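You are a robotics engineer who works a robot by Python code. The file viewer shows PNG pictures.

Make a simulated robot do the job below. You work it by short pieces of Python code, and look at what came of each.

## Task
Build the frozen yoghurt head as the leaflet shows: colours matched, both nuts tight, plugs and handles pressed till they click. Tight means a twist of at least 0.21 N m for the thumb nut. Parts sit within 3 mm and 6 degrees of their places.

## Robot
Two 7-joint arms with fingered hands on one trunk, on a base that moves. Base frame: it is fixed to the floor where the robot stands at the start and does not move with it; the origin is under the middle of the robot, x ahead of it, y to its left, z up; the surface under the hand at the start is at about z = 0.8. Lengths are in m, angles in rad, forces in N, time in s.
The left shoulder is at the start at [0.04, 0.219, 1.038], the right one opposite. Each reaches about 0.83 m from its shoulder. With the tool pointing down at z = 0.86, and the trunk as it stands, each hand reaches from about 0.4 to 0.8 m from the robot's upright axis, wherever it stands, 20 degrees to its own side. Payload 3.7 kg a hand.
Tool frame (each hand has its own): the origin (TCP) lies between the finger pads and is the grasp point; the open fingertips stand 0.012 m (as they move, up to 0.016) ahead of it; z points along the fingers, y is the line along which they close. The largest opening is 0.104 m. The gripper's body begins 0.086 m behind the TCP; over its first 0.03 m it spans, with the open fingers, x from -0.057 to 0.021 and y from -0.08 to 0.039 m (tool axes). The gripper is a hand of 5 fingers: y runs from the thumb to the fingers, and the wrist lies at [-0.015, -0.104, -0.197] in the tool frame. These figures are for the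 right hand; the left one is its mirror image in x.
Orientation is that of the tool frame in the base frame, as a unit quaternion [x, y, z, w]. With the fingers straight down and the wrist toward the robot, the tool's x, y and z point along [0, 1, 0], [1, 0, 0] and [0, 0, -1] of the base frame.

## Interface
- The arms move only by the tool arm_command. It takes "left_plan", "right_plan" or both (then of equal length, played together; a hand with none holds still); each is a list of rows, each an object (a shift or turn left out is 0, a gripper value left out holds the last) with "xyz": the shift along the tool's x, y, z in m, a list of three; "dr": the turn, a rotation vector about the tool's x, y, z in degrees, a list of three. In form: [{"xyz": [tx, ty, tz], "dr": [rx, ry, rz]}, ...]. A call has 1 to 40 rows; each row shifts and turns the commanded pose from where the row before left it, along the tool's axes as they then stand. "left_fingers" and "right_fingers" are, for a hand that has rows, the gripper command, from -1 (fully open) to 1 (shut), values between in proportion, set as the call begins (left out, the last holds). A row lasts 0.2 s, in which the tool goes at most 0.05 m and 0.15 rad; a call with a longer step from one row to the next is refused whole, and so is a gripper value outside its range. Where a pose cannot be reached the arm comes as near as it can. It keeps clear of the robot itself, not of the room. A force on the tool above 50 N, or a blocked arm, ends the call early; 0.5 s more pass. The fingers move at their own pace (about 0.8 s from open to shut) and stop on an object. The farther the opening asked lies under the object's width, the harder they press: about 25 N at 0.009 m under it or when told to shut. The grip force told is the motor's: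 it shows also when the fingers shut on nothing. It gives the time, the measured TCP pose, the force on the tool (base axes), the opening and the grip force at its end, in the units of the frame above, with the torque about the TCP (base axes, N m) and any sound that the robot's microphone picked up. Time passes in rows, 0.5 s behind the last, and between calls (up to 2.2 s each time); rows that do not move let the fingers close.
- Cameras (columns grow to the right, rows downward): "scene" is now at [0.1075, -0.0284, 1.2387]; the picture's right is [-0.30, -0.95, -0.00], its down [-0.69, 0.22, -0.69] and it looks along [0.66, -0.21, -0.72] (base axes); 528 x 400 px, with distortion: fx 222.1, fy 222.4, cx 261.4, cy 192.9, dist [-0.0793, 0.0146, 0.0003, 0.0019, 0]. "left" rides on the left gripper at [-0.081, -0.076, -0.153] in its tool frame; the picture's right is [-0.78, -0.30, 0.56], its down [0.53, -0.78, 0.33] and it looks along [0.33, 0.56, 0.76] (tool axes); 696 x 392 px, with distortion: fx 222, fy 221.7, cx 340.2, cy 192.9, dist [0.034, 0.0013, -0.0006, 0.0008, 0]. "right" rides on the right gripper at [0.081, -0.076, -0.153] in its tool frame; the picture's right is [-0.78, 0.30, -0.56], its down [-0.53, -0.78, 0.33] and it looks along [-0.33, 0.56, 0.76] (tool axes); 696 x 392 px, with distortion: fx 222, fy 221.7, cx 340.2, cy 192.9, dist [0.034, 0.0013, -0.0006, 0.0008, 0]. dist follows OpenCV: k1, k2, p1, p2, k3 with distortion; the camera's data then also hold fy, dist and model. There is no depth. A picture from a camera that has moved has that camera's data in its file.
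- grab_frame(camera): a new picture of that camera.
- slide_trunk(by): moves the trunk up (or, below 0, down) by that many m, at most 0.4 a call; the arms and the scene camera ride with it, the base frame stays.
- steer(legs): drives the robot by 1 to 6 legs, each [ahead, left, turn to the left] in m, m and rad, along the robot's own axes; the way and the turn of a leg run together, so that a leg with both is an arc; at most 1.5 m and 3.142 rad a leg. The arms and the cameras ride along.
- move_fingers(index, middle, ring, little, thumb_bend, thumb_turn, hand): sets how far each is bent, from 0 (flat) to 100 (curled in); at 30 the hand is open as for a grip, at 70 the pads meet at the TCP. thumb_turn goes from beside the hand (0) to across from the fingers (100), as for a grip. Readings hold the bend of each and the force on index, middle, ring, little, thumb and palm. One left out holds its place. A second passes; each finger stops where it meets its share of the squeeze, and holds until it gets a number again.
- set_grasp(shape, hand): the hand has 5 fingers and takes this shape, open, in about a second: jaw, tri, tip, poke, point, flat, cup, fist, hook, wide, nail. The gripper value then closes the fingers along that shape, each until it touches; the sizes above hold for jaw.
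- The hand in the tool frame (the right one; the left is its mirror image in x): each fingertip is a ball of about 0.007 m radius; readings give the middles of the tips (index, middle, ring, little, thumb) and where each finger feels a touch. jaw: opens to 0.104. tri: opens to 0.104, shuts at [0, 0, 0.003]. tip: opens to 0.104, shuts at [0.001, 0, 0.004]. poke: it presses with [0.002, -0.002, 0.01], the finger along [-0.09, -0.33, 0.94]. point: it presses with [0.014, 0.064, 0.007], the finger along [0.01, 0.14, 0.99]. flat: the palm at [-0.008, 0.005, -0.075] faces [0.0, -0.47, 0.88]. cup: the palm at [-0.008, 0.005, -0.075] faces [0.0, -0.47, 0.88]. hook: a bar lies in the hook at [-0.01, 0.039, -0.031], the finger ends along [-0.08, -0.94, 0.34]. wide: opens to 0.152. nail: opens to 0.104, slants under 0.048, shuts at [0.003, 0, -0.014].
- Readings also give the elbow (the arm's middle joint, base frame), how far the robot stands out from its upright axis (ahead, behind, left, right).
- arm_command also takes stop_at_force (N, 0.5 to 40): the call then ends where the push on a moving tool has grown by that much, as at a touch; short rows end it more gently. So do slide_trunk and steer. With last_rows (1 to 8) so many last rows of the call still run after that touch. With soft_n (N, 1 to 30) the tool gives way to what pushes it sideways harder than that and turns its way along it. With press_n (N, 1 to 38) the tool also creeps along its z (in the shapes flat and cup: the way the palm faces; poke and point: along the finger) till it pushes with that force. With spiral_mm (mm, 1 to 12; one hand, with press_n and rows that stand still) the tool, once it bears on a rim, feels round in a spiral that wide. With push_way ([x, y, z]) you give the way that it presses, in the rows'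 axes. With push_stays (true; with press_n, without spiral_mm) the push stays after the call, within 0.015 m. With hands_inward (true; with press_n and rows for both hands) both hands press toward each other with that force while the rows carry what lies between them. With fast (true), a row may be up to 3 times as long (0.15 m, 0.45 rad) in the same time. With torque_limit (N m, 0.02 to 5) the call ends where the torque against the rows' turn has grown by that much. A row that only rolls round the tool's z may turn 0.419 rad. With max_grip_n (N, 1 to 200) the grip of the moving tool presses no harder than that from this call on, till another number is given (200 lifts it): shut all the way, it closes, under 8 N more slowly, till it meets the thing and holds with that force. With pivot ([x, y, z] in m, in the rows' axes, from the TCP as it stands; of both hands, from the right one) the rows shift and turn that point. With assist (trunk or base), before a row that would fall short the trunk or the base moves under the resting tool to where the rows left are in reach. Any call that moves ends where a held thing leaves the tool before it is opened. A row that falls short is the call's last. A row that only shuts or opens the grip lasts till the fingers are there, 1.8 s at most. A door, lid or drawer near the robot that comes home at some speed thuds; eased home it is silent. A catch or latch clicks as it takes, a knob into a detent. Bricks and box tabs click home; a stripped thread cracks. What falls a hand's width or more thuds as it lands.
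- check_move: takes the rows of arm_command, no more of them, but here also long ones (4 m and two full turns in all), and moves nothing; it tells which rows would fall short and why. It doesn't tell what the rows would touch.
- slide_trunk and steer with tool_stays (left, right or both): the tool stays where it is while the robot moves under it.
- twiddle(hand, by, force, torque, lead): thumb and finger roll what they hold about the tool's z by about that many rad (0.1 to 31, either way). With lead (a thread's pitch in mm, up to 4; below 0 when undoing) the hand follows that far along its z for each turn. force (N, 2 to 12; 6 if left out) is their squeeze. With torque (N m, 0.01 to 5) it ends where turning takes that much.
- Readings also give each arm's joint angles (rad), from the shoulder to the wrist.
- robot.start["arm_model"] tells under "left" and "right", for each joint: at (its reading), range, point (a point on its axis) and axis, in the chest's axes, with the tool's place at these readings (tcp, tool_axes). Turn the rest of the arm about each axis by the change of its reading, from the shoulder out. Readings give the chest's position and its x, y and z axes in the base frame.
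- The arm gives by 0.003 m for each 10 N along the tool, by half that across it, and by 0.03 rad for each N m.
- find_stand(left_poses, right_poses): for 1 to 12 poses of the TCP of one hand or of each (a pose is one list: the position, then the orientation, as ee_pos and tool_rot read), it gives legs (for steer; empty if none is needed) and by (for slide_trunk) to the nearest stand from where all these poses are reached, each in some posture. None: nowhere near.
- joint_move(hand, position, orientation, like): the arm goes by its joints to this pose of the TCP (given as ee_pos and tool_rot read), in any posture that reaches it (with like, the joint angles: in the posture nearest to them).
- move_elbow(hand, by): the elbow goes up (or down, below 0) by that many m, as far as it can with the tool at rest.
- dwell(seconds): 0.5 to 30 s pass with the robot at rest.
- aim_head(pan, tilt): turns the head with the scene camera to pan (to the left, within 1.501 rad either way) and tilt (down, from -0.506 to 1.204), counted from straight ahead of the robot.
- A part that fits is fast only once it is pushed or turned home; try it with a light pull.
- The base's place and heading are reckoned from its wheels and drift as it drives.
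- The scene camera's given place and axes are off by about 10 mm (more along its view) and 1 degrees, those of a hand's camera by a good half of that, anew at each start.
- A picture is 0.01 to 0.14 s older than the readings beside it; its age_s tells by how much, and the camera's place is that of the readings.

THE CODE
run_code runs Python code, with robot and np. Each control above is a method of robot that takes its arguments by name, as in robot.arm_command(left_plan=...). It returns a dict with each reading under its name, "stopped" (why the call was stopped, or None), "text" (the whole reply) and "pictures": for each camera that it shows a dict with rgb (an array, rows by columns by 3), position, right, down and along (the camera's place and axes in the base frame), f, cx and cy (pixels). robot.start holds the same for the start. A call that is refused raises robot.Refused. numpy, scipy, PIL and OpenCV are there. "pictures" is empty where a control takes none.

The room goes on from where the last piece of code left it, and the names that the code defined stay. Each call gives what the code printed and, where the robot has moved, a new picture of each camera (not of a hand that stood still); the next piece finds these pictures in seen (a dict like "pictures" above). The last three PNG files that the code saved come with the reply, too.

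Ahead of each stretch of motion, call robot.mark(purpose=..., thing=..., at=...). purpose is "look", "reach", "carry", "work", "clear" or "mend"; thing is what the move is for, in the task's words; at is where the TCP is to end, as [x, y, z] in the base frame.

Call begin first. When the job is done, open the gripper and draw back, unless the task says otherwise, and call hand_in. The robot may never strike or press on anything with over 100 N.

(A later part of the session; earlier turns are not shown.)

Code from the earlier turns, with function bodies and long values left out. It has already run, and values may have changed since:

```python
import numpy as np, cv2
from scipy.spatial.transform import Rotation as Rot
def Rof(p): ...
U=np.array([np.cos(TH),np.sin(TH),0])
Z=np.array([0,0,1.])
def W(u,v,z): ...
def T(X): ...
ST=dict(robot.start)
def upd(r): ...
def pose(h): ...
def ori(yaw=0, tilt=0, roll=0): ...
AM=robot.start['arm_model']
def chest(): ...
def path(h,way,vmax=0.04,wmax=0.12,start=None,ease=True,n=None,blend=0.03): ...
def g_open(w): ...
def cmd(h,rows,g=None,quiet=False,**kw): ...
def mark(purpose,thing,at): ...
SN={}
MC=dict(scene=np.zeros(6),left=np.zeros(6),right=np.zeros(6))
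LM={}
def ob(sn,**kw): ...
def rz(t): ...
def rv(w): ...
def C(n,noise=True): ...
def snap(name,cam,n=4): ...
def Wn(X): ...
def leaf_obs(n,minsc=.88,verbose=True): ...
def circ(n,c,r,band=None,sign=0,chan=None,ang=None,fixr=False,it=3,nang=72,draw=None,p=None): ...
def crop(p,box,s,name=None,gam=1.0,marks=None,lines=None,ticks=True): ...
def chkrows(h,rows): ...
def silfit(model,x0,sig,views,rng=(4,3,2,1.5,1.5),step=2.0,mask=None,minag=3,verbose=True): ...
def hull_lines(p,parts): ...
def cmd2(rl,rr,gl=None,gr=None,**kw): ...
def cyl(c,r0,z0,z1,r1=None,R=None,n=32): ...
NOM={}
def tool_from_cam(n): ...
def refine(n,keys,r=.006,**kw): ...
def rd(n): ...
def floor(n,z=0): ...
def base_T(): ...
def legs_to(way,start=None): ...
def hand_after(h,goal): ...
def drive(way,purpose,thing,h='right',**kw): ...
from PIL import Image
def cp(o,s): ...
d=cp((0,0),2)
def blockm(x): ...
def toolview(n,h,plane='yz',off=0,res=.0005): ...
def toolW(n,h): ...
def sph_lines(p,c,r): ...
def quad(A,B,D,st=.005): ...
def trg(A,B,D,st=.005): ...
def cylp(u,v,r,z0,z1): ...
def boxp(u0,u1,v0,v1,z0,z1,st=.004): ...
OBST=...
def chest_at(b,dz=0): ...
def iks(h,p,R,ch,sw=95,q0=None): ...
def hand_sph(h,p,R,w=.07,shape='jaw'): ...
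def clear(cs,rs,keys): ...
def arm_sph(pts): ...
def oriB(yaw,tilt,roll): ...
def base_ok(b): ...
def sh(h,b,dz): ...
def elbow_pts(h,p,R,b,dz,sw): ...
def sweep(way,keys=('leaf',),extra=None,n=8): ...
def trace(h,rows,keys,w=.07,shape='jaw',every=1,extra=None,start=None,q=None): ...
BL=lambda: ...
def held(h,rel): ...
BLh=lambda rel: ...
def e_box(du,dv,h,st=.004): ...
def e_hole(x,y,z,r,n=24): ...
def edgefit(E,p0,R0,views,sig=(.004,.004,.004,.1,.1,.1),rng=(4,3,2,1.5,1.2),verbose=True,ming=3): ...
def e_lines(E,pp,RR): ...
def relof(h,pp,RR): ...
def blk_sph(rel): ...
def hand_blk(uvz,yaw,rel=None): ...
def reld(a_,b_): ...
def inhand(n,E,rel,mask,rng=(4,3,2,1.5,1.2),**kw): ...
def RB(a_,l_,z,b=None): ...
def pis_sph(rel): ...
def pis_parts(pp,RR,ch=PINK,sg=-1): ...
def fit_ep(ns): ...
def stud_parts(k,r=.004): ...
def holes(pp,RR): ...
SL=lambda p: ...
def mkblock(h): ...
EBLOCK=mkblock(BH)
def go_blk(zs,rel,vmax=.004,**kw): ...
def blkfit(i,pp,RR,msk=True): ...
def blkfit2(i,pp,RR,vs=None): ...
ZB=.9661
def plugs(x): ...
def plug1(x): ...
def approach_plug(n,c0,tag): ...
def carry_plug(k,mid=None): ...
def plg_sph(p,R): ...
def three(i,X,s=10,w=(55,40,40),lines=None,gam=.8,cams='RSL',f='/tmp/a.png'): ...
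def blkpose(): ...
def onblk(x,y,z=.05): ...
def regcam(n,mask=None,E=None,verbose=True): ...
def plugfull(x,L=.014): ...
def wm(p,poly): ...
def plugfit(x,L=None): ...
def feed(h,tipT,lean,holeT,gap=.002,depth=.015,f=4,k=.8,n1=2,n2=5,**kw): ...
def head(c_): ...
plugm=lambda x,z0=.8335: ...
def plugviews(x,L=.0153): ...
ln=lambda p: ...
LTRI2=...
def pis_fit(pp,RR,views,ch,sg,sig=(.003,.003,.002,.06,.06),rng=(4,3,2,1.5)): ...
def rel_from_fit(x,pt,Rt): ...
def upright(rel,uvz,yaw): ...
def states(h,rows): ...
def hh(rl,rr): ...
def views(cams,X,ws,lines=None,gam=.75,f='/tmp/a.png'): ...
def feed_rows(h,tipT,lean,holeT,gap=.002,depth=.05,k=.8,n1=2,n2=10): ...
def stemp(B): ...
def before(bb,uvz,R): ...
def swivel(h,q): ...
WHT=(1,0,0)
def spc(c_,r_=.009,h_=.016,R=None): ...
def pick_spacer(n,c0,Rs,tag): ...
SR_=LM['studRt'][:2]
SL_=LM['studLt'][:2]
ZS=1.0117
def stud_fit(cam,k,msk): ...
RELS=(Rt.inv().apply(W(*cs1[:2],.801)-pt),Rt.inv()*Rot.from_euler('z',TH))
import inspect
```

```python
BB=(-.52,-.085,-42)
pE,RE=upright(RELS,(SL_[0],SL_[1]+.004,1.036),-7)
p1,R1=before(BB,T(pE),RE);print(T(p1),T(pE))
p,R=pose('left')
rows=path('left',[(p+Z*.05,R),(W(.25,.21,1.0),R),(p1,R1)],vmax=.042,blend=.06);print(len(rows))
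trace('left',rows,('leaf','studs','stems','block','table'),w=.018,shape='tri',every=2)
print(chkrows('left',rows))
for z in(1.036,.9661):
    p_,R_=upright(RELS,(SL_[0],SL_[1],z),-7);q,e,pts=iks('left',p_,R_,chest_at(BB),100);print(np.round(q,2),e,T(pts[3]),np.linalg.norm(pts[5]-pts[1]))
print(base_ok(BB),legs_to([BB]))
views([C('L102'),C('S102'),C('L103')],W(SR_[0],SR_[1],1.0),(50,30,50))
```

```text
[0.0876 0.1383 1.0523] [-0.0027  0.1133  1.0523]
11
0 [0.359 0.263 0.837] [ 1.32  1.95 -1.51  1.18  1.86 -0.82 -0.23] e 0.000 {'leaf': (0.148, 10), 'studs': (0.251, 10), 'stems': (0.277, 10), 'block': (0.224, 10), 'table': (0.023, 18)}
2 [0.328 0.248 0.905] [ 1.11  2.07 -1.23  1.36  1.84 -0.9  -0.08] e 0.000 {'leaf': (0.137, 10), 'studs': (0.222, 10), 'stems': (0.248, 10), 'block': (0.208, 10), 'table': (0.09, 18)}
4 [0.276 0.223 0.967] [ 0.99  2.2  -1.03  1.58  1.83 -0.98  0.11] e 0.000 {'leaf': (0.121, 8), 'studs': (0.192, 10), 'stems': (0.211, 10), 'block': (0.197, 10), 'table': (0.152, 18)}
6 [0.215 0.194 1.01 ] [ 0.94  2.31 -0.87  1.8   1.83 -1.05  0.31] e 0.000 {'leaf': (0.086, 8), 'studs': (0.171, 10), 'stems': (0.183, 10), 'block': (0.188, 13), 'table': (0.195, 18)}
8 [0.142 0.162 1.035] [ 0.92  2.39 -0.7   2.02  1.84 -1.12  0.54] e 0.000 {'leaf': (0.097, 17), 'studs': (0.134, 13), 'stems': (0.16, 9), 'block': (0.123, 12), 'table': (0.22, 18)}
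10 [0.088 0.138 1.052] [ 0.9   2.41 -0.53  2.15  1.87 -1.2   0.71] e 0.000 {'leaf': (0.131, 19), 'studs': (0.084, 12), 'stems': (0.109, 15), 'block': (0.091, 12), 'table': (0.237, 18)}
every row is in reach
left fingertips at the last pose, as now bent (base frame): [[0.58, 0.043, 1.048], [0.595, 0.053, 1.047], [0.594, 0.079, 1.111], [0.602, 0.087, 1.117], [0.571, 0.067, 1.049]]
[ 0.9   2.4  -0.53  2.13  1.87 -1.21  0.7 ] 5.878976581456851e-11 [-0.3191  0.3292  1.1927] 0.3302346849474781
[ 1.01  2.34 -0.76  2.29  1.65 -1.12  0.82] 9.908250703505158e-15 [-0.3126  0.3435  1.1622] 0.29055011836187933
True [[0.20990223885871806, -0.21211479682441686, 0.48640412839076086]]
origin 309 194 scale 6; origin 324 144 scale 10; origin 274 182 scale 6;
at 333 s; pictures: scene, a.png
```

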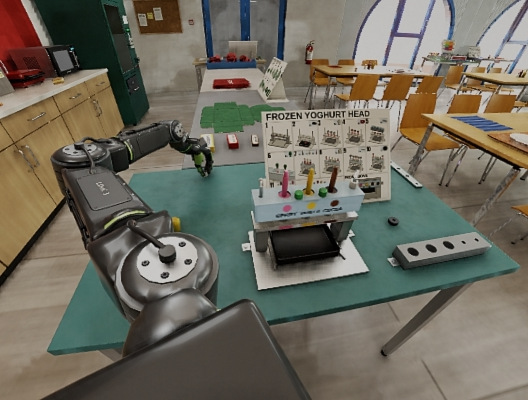

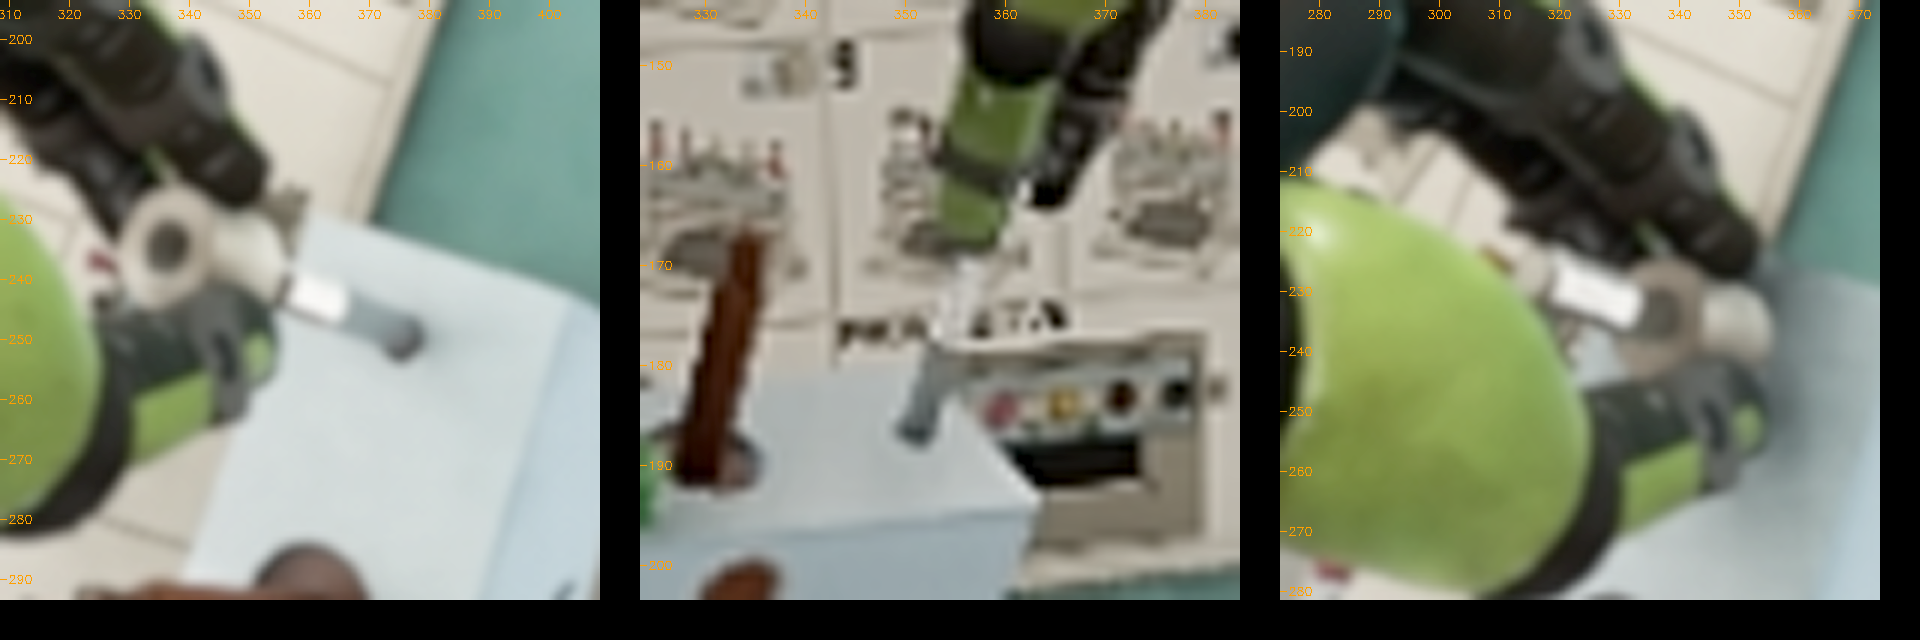

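```python
mark('carry','spacer',p1)
r=cmd('left',rows)
print(ST['left_finger forces'],ST['left_grip_width'])
sweep([BB],('leaf','stems','studs'),n=4)
snap('L106','left');snap('S106b','scene')
views([C('L105b'),C('L106')],pose('left')[0],(40,40)) if False else None
Image.fromarray(np.hstack([crop(C(n),(300,200,380,280),8,gam=.75) for n in('L105b','L106')])).save('/tmp/a.png')
if ST['left_grip_width']>.005 and not r['stopped']:
    r=drive([BB],'carry','spacer','left')
    snap('L107','left');snap('S107','scene')
    Image.fromarray(cv2.resize(C('S107')['rgb'],None,fx=2,fy=2,interpolation=cv2.INTER_CUBIC)).save('/tmp/b.png')
```

```text
left T [0.0852 0.1386 1.0526] F [0.1, -0.8, -0.1] M [0.01, -0.04, 0.02] w 0.0083 gf 7.2 ff [4.2, 6.3, 0.0, 0.1, 9.1, 0.0]
stopped: None | time: 335.7 | left joints allow a turn about the tool's z of: [3.142, -2.618]
[4.2, 6.3, 0.0, 0.1, 9.1, 0.0] 0.0083
[-0.49  0.14] -63 True [{'leaf': (0.155, 19), 'stems': (0.091, 15), 'studs': (0.064, 12)}, {'leaf': (0.624, 15), 'stems': (0.468, 10), 'studs': (0.463, 10)}]
[-0.51  0.06] -56 True [{'leaf': (0.173, 16), 'stems': (0.074, 15), 'studs': (0.045, 12)}, {'leaf': (0.591, 15), 'stems': (0.472, 10), 'studs': (0.46, 10)}]
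[-0.52 -0.01] -49 True [{'leaf': (0.189, 16), 'stems': (0.057, 15), 'studs': (0.033, 12)}, {'leaf': (0.559, 15), 'stems': (0.477, 10), 'studs': (0.458, 10)}]
[-0.52 -0.08] -42 True [{'leaf': (0.204, 16), 'stems': (0.043, 15), 'studs': (0.028, 15)}, {'leaf': (0.527, 15), 'stems': (0.484, 10), 'studs': (0.459, 10)}]
[[ 0.21  -0.212  0.486]]
left T [0.0018 0.1171 1.0523] F [-0.1, -0.2, 0.1] M [-0.02, -0.02, 0.01] w 0.0083 gf 6.9 ff [3.7, 5.8, 0.0, 0.0, 7.7, 0.0]
right T [-0.3499 -0.4875  1.0598] F [0.0, 0.2, -0.8] M [-0.01, 0.0, 0.02] w 0.0361 gf 0.1 ff [0.1, 0.0, 0.1, 0.2, 0.1, 0.0]
stopped: None | time: 338.2
base [-0.5125 -0.0707] -42.137746410198176 [0.453, 0.408, 0.558, 0.545]
at 338 s; pictures: scene, right, left, a.png, b.png
```

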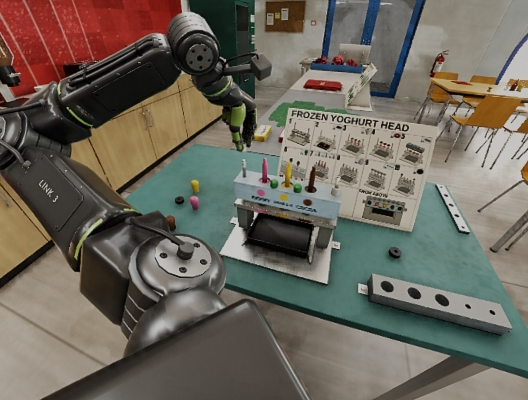

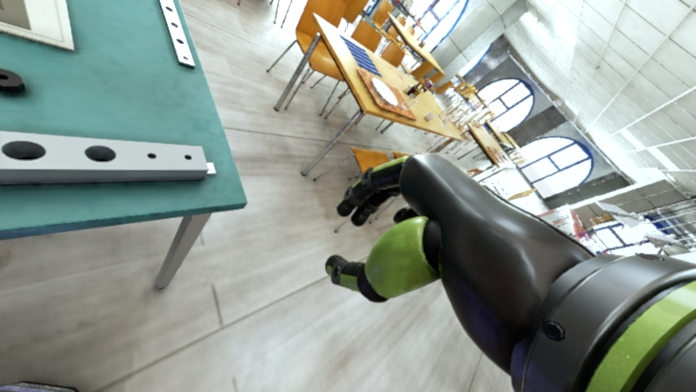

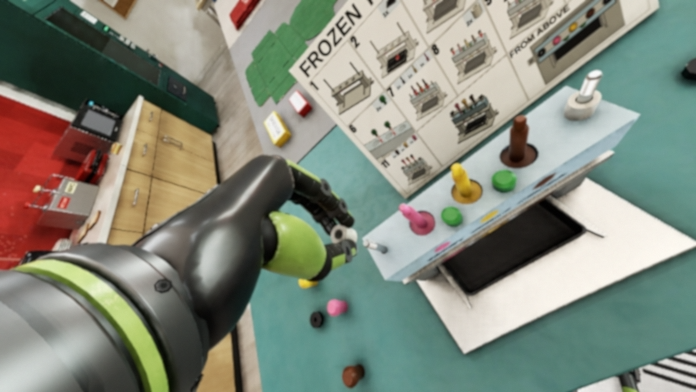

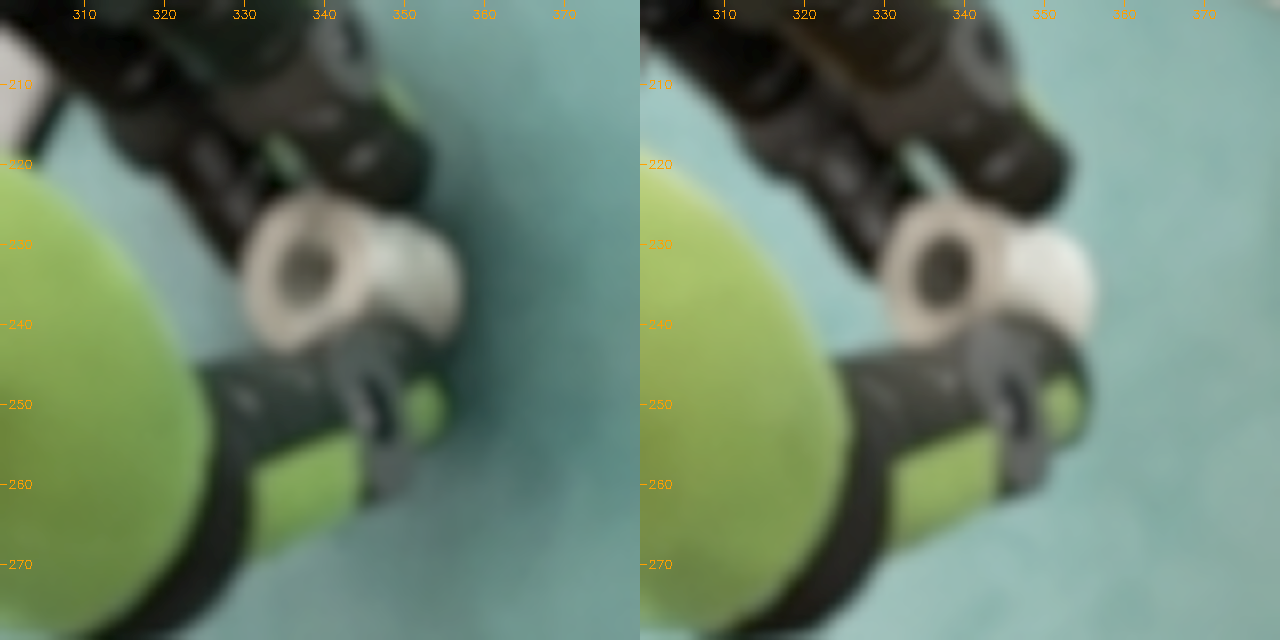

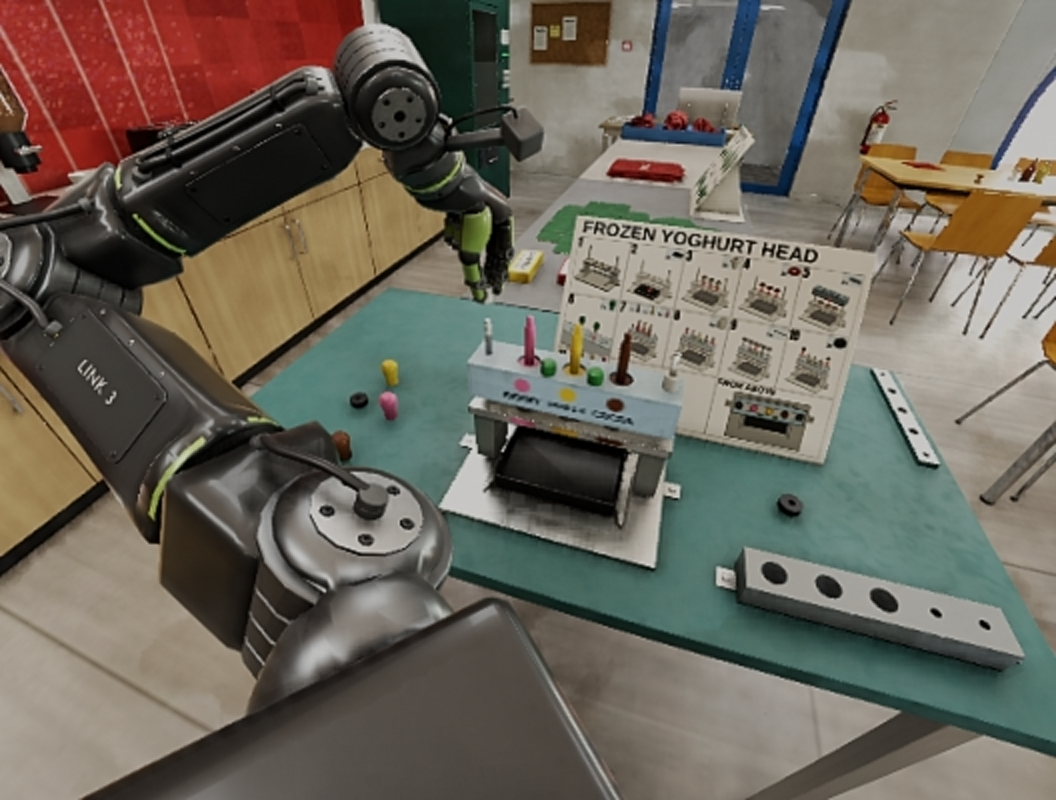

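```python
ob('S107',baseFL=d(441,511),baseFR=d(656,568),leafTL=d(578,216),leafBR=d(823,463),nutR=d(790,501),r1=d(928,458),r3=d(903,413))
fit_ep(['S107'])
leaf_obs('S107');leaf_obs('L107');fit_ep(['S107','L107']);leaf_obs('S107');leaf_obs('L107');fit_ep(['S107','L107'])
b=base_T();print(b[:2],np.degrees(b[2]),T(pose('left')[0]))
refine('L107',[]);cam=regcam('L107',LTRI2);cam.pop('mask',None)
pp,RR=blkpose()
crop(cam,(320,60,660,300),4,'/tmp/a.png',lines=e_lines(EBLOCK,pp,RR)+hull_lines(cam,[(cyl((SL_[0],SL_[1],0),.004,ZB,ZS),)]));
```

```text
epoch [ 0.4657 -0.0517 -0.2526] rms 0.8885935494994892 [('S107', 'r1', array([-0.4, -1.7]))]
S107 leaflet patches 20
L107 leaflet patches 13
epoch [ 0.4667 -0.0511 -0.2534] rms 0.4115942601531555 [('S107', 'baseFL', array([-0.8, -1.8])), ('S107', 'r1', array([-0.7, -1.9])), ('S107', 'r3', array([-0.2, -1.5]))]
S107 leaflet patches 20
L107 leaflet patches 13
epoch [ 0.4667 -0.0511 -0.2535] rms 0.41166980644164747 [('S107', 'baseFL', array([-0.8, -1.8])), ('S107', 'r1', array([-0.7, -1.9])), ('S107', 'r3', array([-0.2, -1.5]))]
[-0.5157 -0.0755] -42.08516399530226 [-0.0016  0.1128  1.0523]
L107 refined on 13 [-0.3  0.2  0.2 -0.7  0.1  0.6]
L107 shift [ 0.4 -0.4 -0.1] rot [-0.09 -0.03  0.23]
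/tmp/a.png origin 320 60 scale 4
at 338 s; pictures: a.png
```

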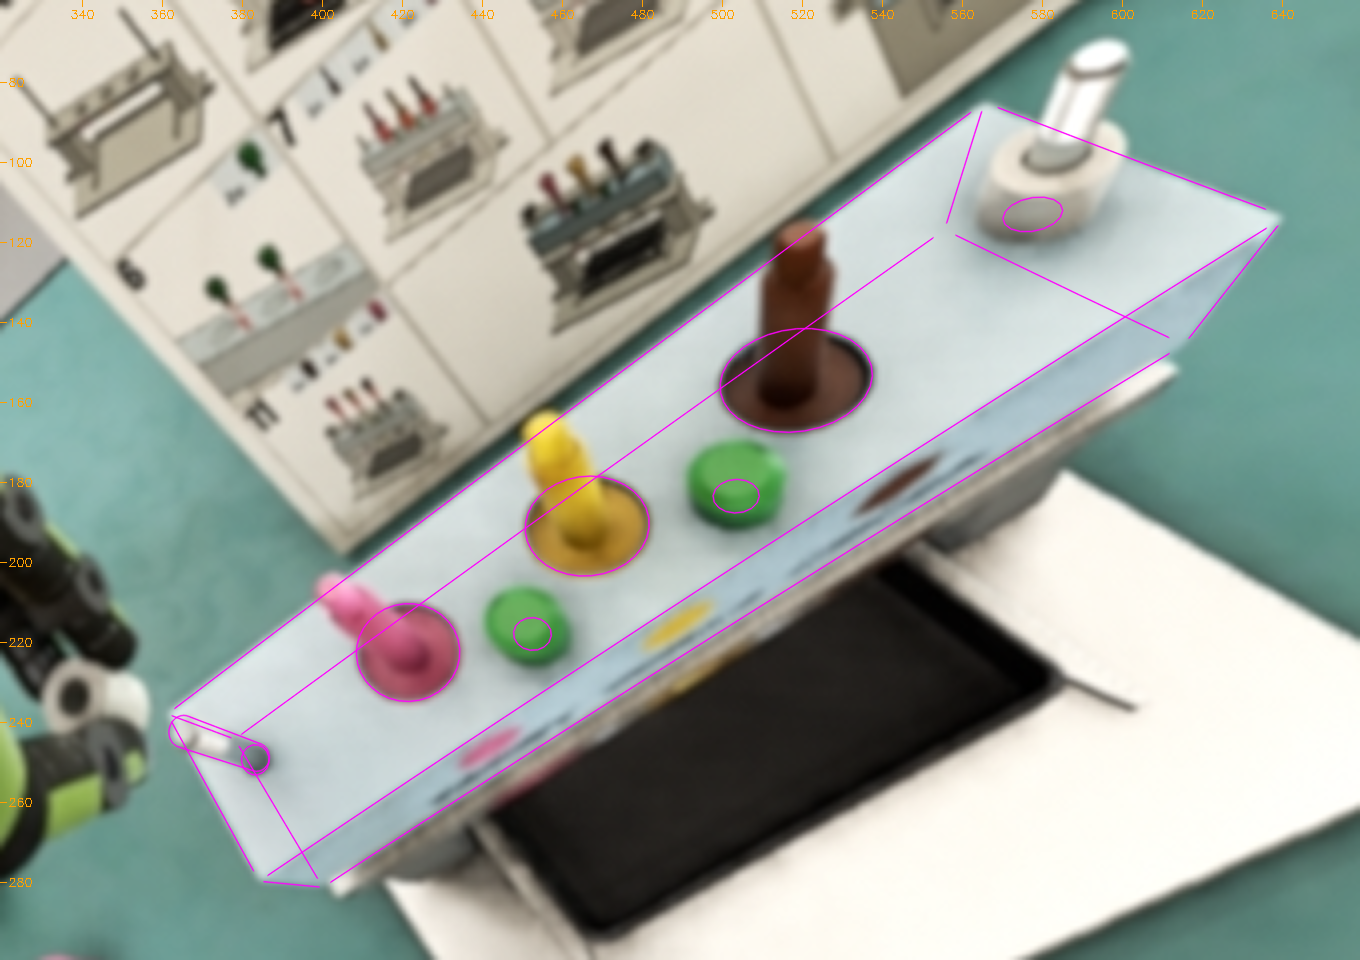

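```python
print([k for k in LM if 'stud' in k.lower() or k.endswith('t')],{k:LM[k] for k in LM if k.endswith('t')})
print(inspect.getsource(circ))
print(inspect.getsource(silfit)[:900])
print(RELS[0],RELS[1].as_rotvec(),LTRI2)
```

```text
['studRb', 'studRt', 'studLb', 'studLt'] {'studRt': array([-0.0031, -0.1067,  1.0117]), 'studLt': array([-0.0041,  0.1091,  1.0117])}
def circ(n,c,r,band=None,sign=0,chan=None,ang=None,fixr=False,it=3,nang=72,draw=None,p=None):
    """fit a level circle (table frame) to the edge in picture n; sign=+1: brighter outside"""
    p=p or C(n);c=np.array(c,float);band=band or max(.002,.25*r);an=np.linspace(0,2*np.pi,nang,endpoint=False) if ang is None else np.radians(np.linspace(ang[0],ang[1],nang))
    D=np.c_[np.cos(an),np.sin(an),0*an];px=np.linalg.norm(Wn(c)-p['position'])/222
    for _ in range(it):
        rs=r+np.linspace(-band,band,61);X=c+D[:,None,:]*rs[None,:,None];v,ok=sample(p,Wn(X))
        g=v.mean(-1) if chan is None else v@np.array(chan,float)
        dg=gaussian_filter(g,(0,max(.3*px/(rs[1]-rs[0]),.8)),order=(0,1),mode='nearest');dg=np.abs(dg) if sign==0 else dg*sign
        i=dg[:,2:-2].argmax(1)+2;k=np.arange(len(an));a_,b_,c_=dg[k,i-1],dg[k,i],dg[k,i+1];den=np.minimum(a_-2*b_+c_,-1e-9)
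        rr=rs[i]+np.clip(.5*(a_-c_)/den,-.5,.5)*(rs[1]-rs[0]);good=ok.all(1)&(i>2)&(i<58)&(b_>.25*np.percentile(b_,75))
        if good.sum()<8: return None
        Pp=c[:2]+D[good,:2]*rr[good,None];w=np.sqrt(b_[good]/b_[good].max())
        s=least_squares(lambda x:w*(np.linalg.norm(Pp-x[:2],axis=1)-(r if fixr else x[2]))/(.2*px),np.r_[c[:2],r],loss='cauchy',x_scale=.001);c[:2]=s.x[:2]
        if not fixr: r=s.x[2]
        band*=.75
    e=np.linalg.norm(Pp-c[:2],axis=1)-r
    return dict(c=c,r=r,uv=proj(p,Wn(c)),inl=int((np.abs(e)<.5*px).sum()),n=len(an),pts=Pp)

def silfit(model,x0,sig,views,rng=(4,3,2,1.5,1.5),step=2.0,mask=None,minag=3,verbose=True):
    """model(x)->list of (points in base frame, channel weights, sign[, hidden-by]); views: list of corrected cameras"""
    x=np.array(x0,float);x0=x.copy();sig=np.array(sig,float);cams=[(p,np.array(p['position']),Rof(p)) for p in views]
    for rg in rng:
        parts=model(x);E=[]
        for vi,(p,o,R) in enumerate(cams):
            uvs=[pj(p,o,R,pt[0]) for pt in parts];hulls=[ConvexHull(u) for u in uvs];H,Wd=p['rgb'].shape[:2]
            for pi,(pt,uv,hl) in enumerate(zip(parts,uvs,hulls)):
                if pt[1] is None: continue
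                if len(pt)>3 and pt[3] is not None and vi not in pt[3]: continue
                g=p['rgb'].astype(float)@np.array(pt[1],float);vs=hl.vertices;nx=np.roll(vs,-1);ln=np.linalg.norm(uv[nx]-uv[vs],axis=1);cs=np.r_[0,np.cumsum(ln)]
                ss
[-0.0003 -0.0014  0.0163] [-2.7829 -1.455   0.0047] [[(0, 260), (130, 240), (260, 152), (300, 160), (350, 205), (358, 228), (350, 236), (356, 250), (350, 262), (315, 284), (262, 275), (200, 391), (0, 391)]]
at 338 s; pictures: none, as the robot has not moved
```

```python
def cam_tool(p):
    m=MC[p['cam']];o0,R0=NOM[p['cam']];o=o0+R0@m[:3];Rc=R0@rv(m[3:]);Rt=Rof(p)@Rc.T
    return p['position']-Rt@o,Rot.from_matrix(Rt)
THM=[[(322,246),(340,238),(350,240),(357,250),(352,262),(322,275)],[(338,205),(354,215),(352,226),(344,227),(338,222)]]
def spacer_meas(n,zt_tool,cam=None,show_=True):
    cam=cam or regcam(n,LTRI2);cam.pop('mask',None);pt,Rt=cam_tool(cam)
    top=T(pt+Rt.apply([0,0,zt_tool]));f_=circ(n,top,.0043,sign=1,band=.003,p=cam);f_=circ(n,f_['c'],f_['r'],sign=1,band=.0015,p=cam)
    print('top hole',np.round(f_['c'],4),round(f_['r'],4),f_['uv'],f_['inl'],'in tool',np.round(Rt.inv().apply(W(*f_['c'])-pt),4))
    ct=f_['c']
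    def mdl(x): return [(cyl(ct,.009,-x[2],0,R=Rot.from_rotvec([x[0],x[1],0])),WHT,-1)]
    return cam,ct,mdl
cam,ct,mdl=spacer_meas('L107',-.0007)
x=silfit(mdl,[0,0,.017],[.05,.05,.0003],[wm(cam,THM+[[(300,200),(338,200),(336,260),(300,260)]])],rng=(2,1.5,1.2),step=1.)
foot=ct+Rot.from_rotvec([x[0],x[1],0]).apply([0,0,-x[2]]);print('foot',foot)
xs=stud_fit(cam,'studL',[[(0,0),(1,0),(1,1)]])
views([cam,cam],W(*foot),(28,45),lambda p:hull_lines(p,mdl(x))+hull_lines(p,[(cyl((xs[0],xs[1],0),.0039,ZB,ZS),)])+[cyl(ct,.00435,0,0)[:32]])
```

```text
L107 shift [ 0.4 -0.4 -0.1] rot [-0.09 -0.03  0.23]
top hole [-0.0002  0.1131  1.0526] 0.0041 [338.0377 233.6588] 72 in tool [ 0.0001  0.0007 -0.0007]
fit [-0.0269  0.0293  0.0171] 
  sd [0.0121 0.0189 0.0003] pts 23 inl 22
foot [-0.0007  0.1126  1.0355]
fit [-0.0049  0.1087] 
  sd [0.0002 0.0002] pts 36 inl 30
origin 320 209 scale 11; origin 303 192 scale 7;
at 338 s; pictures: a.png
```

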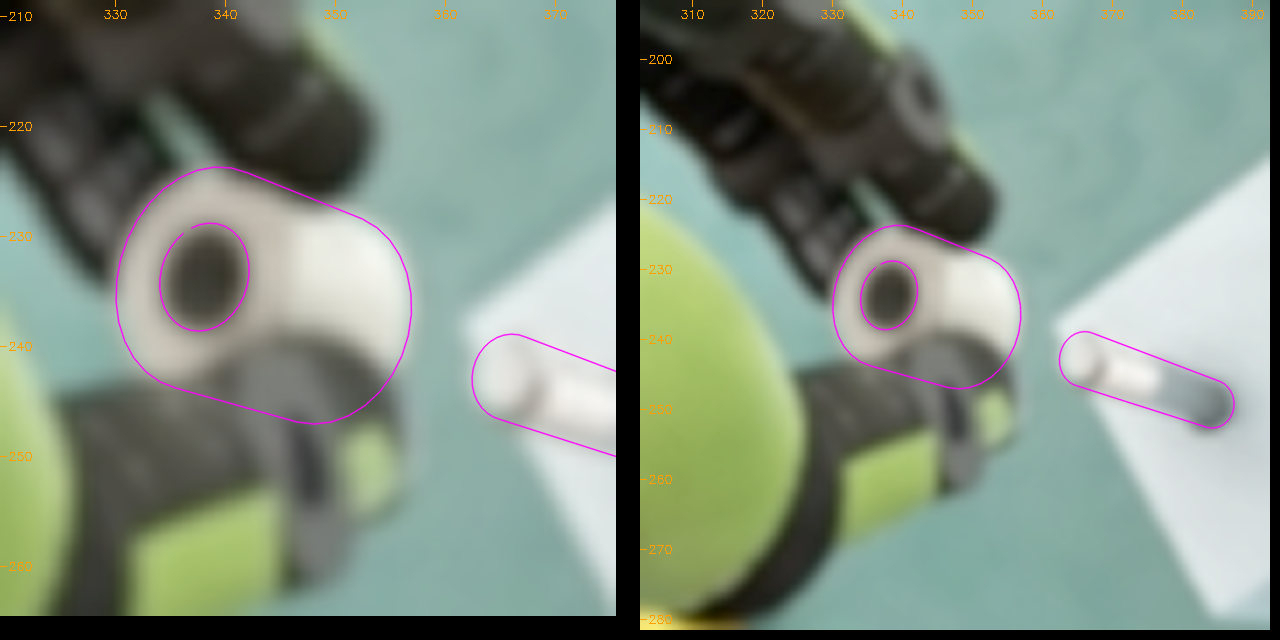

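```python
tip=np.array([-.0005,.1128,1.0355]);hole=np.array([-.0047,.1088,ZS])
rows,z0=feed_rows('left',tip,(0,0),hole,gap=.005,depth=.048,n1=3,n2=10)
mark('carry','spacer',states('left',rows)[-1][0])
r=cmd('left',rows,stop_at_force=3.5)
print('below stud top by',(z0-pose('left')[0][2])*1000)
snap('L108','left');snap('S108','scene')
views([C('L108'),C('S108')],W(SL_[0],SL_[1],.985),(45,25))
```

```text
left T [-0.0052  0.1094  0.9831] F [0.0, 0.3, 1.5] M [0.01, -0.05, 0.03] w 0.0078 gf 8.5 ff [3.8, 7.0, 0.0, 0.0, 9.0, 0.0]
stopped: stopped in row 13 (left hand): the force on the tool changed by as much as was asked; the commanded pose now lies on the row's line, as far along as the tool got | time: 341.9 | left joints allow a turn about the tool's z of: [2.269, -2.618] | stopped in row 13 (left hand): the force on the tool changed by as much as was asked; the commanded pose now lies on the row's line, as far along as the tool got
below stud top by 45.4
origin 292 188 scale 7; origin 219 144 scale 12;
at 342 s; pictures: scene, left, a.png
```

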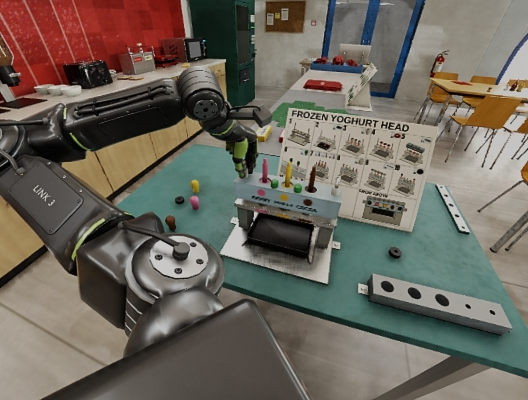

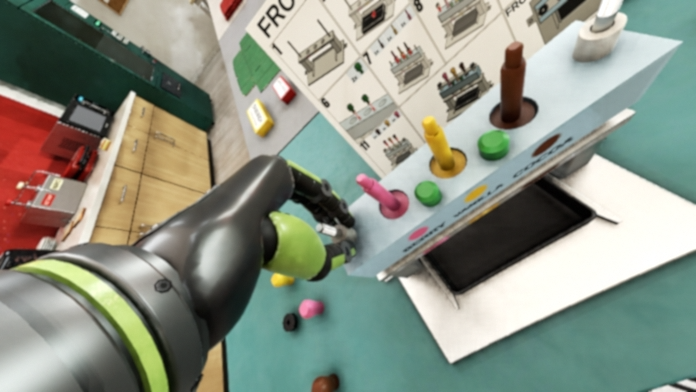

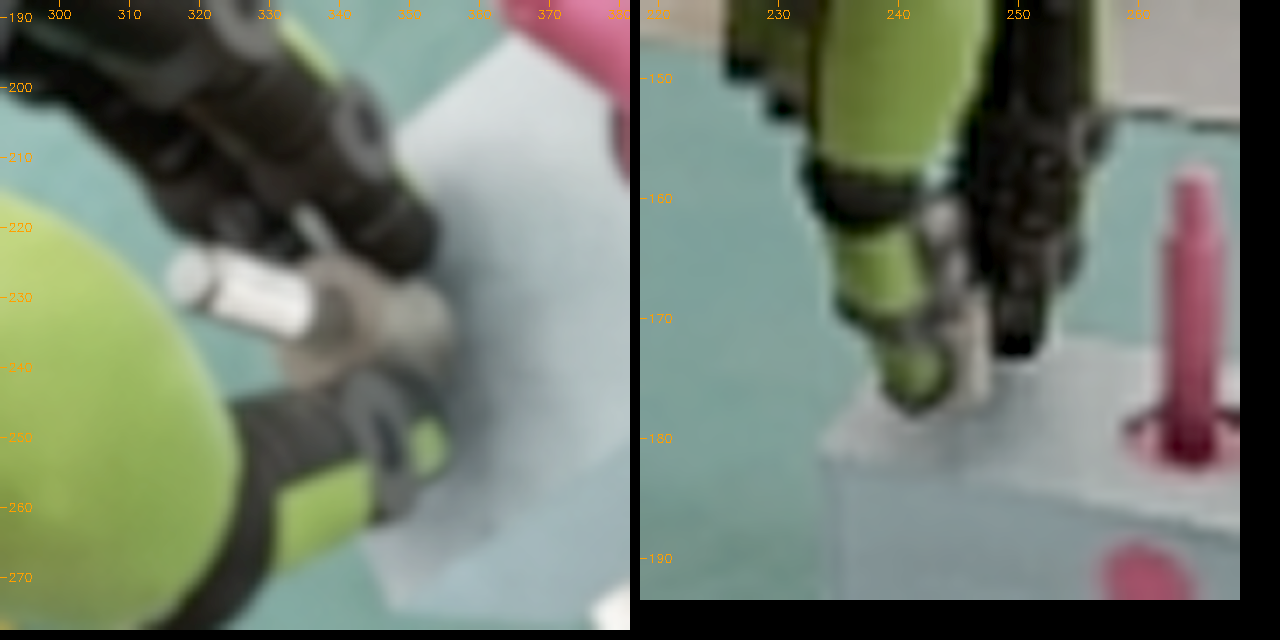

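```python
print(np.round(AM['right']['range'],2).tolist())
BARC=np.array([.284,-.512,.8097])
for bb in[(-.25,-.82,50),(-.2,-.83,55),(-.15,-.83,55),(-.1,-.84,55),(-.15,-.83,70),(-.05,-.84,50),(0,-.84,55)]:
    o=[]
    for sw in(70,95,115):
        for z in(.812,.90):
            q,e,pts=iks('right',W(.284,-.512,z),ori(90),chest_at(bb),sw);o.append((sw,np.round(q,2).tolist(),round(e,3),round(pts[3][2],2)))
    print(bb,base_ok(bb));[print('   ',x) for x in o[::2]]
```

```text
[[-1.15, 2.97], [-0.4, 2.57], [-2.57, 2.57], [0.03, 2.51], [-2.86, 2.86], [-2.01, 2.01], [-3.0, 3.0]]
(-0.25, -0.82, 50) True
    (70, [1.77, 0.84, -1.97, 1.59, -1.57, 0.67, -3.0], np.float64(0.019), np.float64(1.08))
    (95, [1.78, 0.84, -1.97, 1.59, -1.57, 0.67, -3.0], np.float64(0.019), np.float64(1.08))
    (115, [1.78, 0.84, -1.98, 1.59, -1.57, 0.67, -3.0], np.float64(0.019), np.float64(1.08))
(-0.2, -0.83, 55) True
    (70, [1.26, 0.96, -1.25, 1.72, -1.82, 1.02, -3.0], np.float64(0.0), np.float64(0.99))
    (95, [1.6, 0.97, -1.7, 1.72, -1.68, 0.82, -2.96], np.float64(0.0), np.float64(1.04))
    (115, [1.99, 0.87, -2.25, 1.72, -1.47, 0.55, -2.95], np.float64(0.0), np.float64(1.11))
(-0.15, -0.83, 55) True
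    (70, [1.06, 0.87, -1.0, 1.87, -2.0, 1.19, -2.87], np.float64(0.0), np.float64(0.94))
    (95, [1.6, 0.95, -1.71, 1.87, -1.83, 0.85, -2.73], np.float64(0.0), np.float64(1.04))
    (115, [2.0, 0.84, -2.24, 1.87, -1.7, 0.56, -2.64], np.float64(0.0), np.float64(1.12))
(-0.1, -0.84, 55) True
    (70, [1.09, 0.8, -1.06, 1.96, -2.09, 1.24, -2.7], np.float64(0.0), np.float64(0.94))
    (95, [1.6, 0.87, -1.71, 1.96, -1.96, 0.9, -2.52], np.float64(0.0), np.float64(1.04))
    (115, [1.98, 0.76, -2.2, 1.96, -1.89, 0.62, -2.37], np.float64(0.0), np.float64(1.12))
(-0.15, -0.83, 70) True
    (70, [0.52, 1.18, -0.43, 2.09, -2.01, 1.22, -2.82], np.float64(0.0), np.float64(0.94))
    (95, [1.69, 1.37, -1.8, 2.09, -1.9, 0.86, -2.65], np.float64(0.0), np.float64(1.04))
    (115, [2.33, 1.25, -2.57, 2.09, -1.86, 0.65, -2.56], np.float64(0.0), np.float64(1.1))
(-0.05, -0.84, 50) True
    (70, [1.16, 0.62, -1.18, 1.98, -2.16, 1.28, -2.58], np.float64(0.0), np.float64(0.94))
    (95, [1.6, 0.67, -1.7, 1.98, -2.03, 0.95, -2.37], np.float64(0.0), np.float64(1.04))
    (115, [1.92, 0.58, -2.1, 1.98, -1.98, 0.67, -2.19], np.float64(0.0), np.float64(1.12))
(0, -0.84, 55) True
    (70, [1.14, 0.64, -1.19, 2.12, -2.25, 1.37, -2.38], np.float64(0.0), np.float64(0.93))
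    (95, [1.6, 0.68, -1.71, 2.13, -2.15, 1.05, -2.13], np.float64(0.0), np.float64(1.04))
    (115, [1.94, 0.58, -2.11, 2.13, -2.13, 0.79, -1.92], np.float64(0.0), np.float64(1.13))
at 342 s; pictures: none, as the robot has not moved
```

```python
BB2=(-.12,-.86,58)
pR,RR_=before(BB2,(.284,-.517,.895),ori(90));print(T(pR))
rr=path('right',[(pR,RR_)],vmax=.04,wmax=.12);print(len(rr))
p,R=pose('left')
rl=[{}]*2+path('left',[(p+Z*.05,R),(p+Z*.085-U*.03,R)],n=len(rr)-2,blend=.02)
print(robot.check_move(left_plan=rl,right_plan=rr)['text'])
trace('right',rr,('table','leaf','block'),w=.046,shape='tri',every=3)
trace('left',rl,('stems','studs'),w=.034,shape='tri',every=2)
cur=base_T();L=legs_to([BB2])[0];print(L)
for t in np.linspace(0,1,11):
    th=L[2]*t;Vm=np.eye(2) if abs(th)<1e-6 else np.array([[np.sin(th),-(1-np.cos(th))],[1-np.cos(th),np.sin(th)]])/th
    b_=np.r_[cur[:2]+rz(cur[2])[:2,:2]@(Vm@(np.array(L[:2])*t)),cur[2]+th]
    du=max(-.19-b_[0],0);dv=max(-.54-b_[1],0)
    print(np.round(b_[:2],2),round(np.degrees(b_[2])),base_ok(b_),round(np.hypot(du,dv),3),round(np.hypot(b_[0]+.15,b_[1]+.5),3))
```

```text
[-0.2487 -0.5333  0.895 ]
7
every row is in reach
left fingertips at the last pose, as now bent (base frame): [[0.465, 0.052, 1.063], [0.474, 0.067, 1.063], [0.466, 0.088, 1.133], [0.469, 0.1, 1.139], [0.448, 0.068, 1.065]]
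right fingertips at the last pose, as now bent (base frame): [[0.117, -0.507, 0.891], [0.109, -0.524, 0.891], [0.075, -0.525, 0.951], [0.068, -0.535, 0.957], [0.069, -0.495, 0.892]]
0 [-0.344 -0.495  1.046] [ 2.2   1.05 -1.53  2.29 -1.74  1.51 -1.93] e 0.000 {'table': (0.267, 15), 'leaf': (0.506, 15), 'block': (0.442, 10)}
3 [-0.292 -0.516  0.964] [ 1.91  1.02 -1.57  2.14 -1.82  1.22 -2.27] e 0.000 {'table': (0.166, 15), 'leaf': (0.428, 16), 'block': (0.414, 10)}
6 [-0.249 -0.533  0.895] [ 1.7   0.92 -1.57  1.89 -1.75  1.06 -2.66] e 0.000 {'table': (0.084, 15), 'leaf': (0.369, 16), 'block': (0.402, 10)}
0 [-0.005  0.109  0.983] [ 1.18  2.22 -0.79  2.31  1.58 -1.31  0.86] e 0.000 {'stems': (0.032, 15), 'studs': (0.013, 12)}
2 [-0.005  0.109  0.995] [ 1.15  2.22 -0.73  2.29  1.62 -1.32  0.85] e 0.000 {'stems': (0.032, 15), 'studs': (0.013, 12)}
4 [-0.013  0.109  1.04 ] [ 1.05  2.27 -0.54  2.21  1.76 -1.37  0.8 ] e 0.000 {'stems': (0.033, 15), 'studs': (0.019, 18)}
6 [-0.035  0.109  1.068] [ 1.02  2.34 -0.43  2.2   1.87 -1.4   0.78] e 0.000 {'stems': (0.045, 15), 'studs': (0.043, 18)}
[0.3227468509322728, -0.9476869330888563, 1.746815644116507]
[-0.52 -0.08] -42 True 0.326 0.56
[-0.55 -0.17] -32 True 0.357 0.516
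[-0.56 -0.27] -22 True 0.371 0.472
[-0.56 -0.37] -12 True 0.368 0.429
[-0.54 -0.47] -2 True 0.348 0.389
[-0.5  -0.56] 8 True 0.312 0.356
[-0.45 -0.65] 18 True 0.279 0.332
[-0.38 -0.72] 28 True 0.263 0.319
[-0.3  -0.78] 38 True 0.267 0.32
[-0.21 -0.83] 48 True 0.29 0.335
[-0.12 -0.86] 58 True 0.32 0.361
at 342 s; pictures: scene
```

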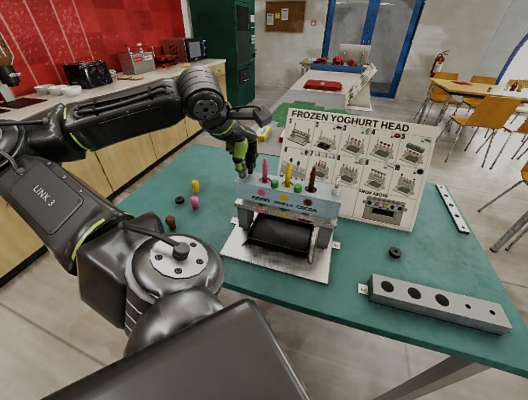

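```python
mark('clear','spacer',states('left',rl)[-1][0])
r=cmd2(rl,rr,g_open(.034),g_open(.048))
snap('L109','left');snap('S109','scene');snap('R109','right')
sweep([BB2],('leaf','stems','table'),n=8)
views([C('L109'),C('S109')],W(0,0.04,.985),(150,60))
```

```text
left T [-0.0351  0.1096  1.068 ] F [0.3, 0.6, 0.5] M [0.0, 0.01, 0.02] w 0.0325 gf 0.1 ff [0.1, 0.0, 0.0, 0.0, 0.1, 0.0]
right T [-0.2498 -0.5359  0.8932] F [0.3, -0.3, 0.5] M [-0.06, -0.02, -0.05] w 0.0472 gf 0.1 ff [0.0, 0.1, 0.0, 0.0, 0.0, 0.1]
stopped: None | time: 343.7 | left joints allow a turn about the tool's z of: [3.142, -2.443] | right joints allow a turn about the tool's z of: [5.934, -0.175]
[-0.55 -0.19] -30 True [{'leaf': (0.302, 16), 'stems': (0.091, 16), 'table': (0.253, 18)}, {'leaf': (0.35, 16), 'stems': (0.497, 10), 'table': (0.087, 15)}]
[-0.56 -0.32] -17 True [{'leaf': (0.372, 16), 'stems': (0.16, 16), 'table': (0.253, 15)}, {'leaf': (0.327, 16), 'stems': (0.525, 10), 'table': (0.103, 15)}]
[-0.54 -0.44] -5 True [{'leaf': (0.436, 16), 'stems': (0.231, 16), 'table': (0.261, 15)}, {'leaf': (0.304, 16), 'stems': (0.546, 10), 'table': (0.114, 15)}]
[-0.5  -0.56] 8 True [{'leaf': (0.489, 15), 'stems': (0.291, 17), 'table': (0.281, 15)}, {'leaf': (0.274, 17), 'stems': (0.548, 8), 'table': (0.115, 15)}]
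[-0.43 -0.66] 20 True [{'leaf': (0.528, 15), 'stems': (0.343, 17), 'table': (0.302, 15)}, {'leaf': (0.238, 17), 'stems': (0.542, 8), 'table': (0.105, 15)}]
[-0.34 -0.75] 33 True [{'leaf': (0.551, 15), 'stems': (0.395, 17), 'table': (0.317, 15)}, {'leaf': (0.2, 17), 'stems': (0.53, 8), 'table': (0.089, 15)}]
[-0.24 -0.82] 45 True [{'leaf': (0.559, 15), 'stems': (0.444, 17), 'table': (0.322, 15)}, {'leaf': (0.158, 8), 'stems': (0.511, 17), 'table': (0.078, 15)}]
[-0.12 -0.86] 58 True [{'leaf': (0.55, 15), 'stems': (0.489, 17), 'table': (0.316, 15)}, {'leaf': (0.117, 8), 'stems': (0.486, 17), 'table': (0.078, 18)}]
origin 259 39 scale 2; origin 211 113 scale 5;
at 344 s; pictures: scene, right, left, a.png
```

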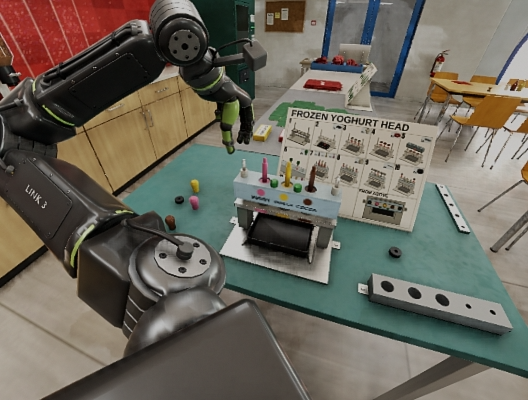

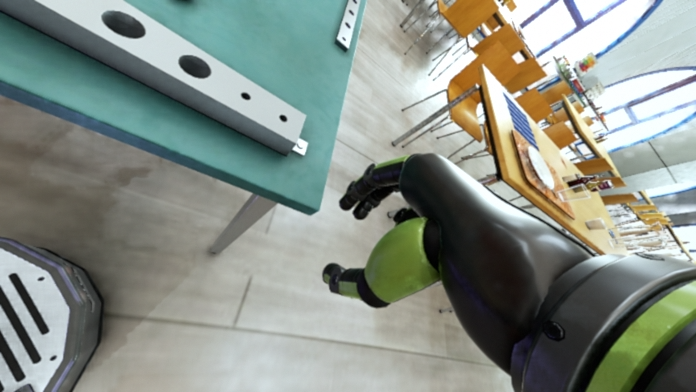

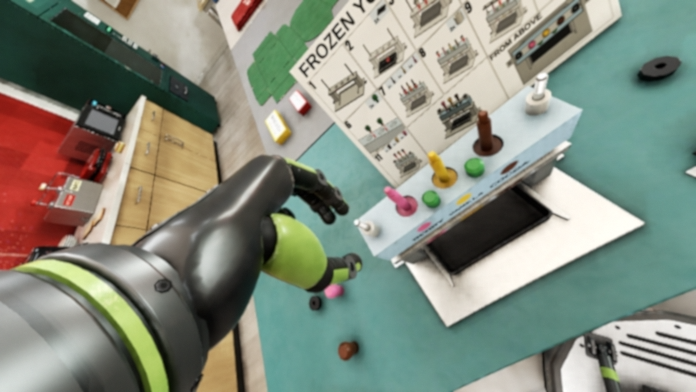

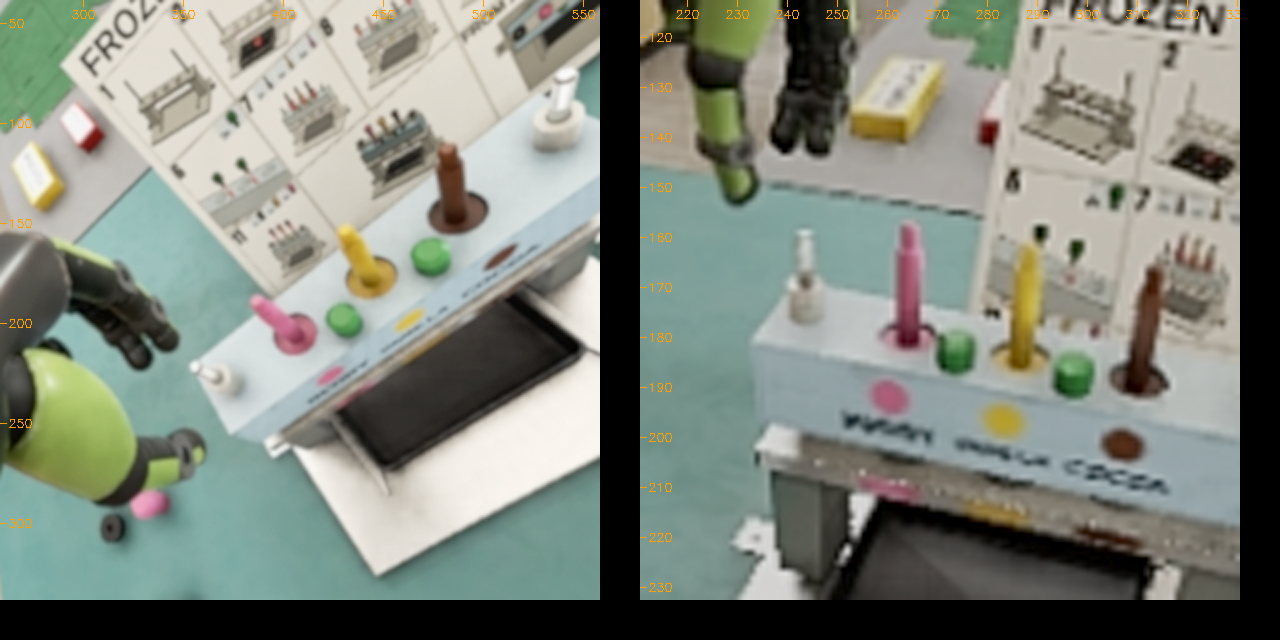

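```python
print(ST['right_joint angles'])
mark('reach','bar',hand_after('right',BB2))
r=upd(robot.aim_head(pan=0.05,tilt=0.72))
r=drive([BB2],'reach','bar')
snap('L110','left');snap('S110','scene');snap('R110','right')
Image.fromarray(cv2.resize(C('S110')['rgb'],None,fx=2,fy=2,interpolation=cv2.INTER_CUBIC)).save('/tmp/b.png')
```

```text
[1.785, 0.918, -1.682, 1.899, -1.717, 1.002, -2.644]
[[ 0.323 -0.948  1.747]]
left T [-0.3899 -0.3976  1.0673] F [0.5, -1.0, -0.4] M [0.01, 0.03, 0.05] w 0.0325 gf 0.0 ff [0.0, 0.0, 0.1, 0.0, 0.0, 0.0]
right T [ 0.2803 -0.5144  0.8952] F [-0.7, 0.4, -0.4] M [-0.02, 0.0, -0.05] w 0.0472 gf 0.1 ff [0.1, 0.0, 0.0, 0.1, 0.0, 0.0]
stopped: None | time: 350.6 | cut short: leg 1
base [-0.1328 -0.8428] 56.463576767199335 [0.57, 0.408, 0.551, 0.526]
at 351 s; pictures: scene, right, left, b.png
```

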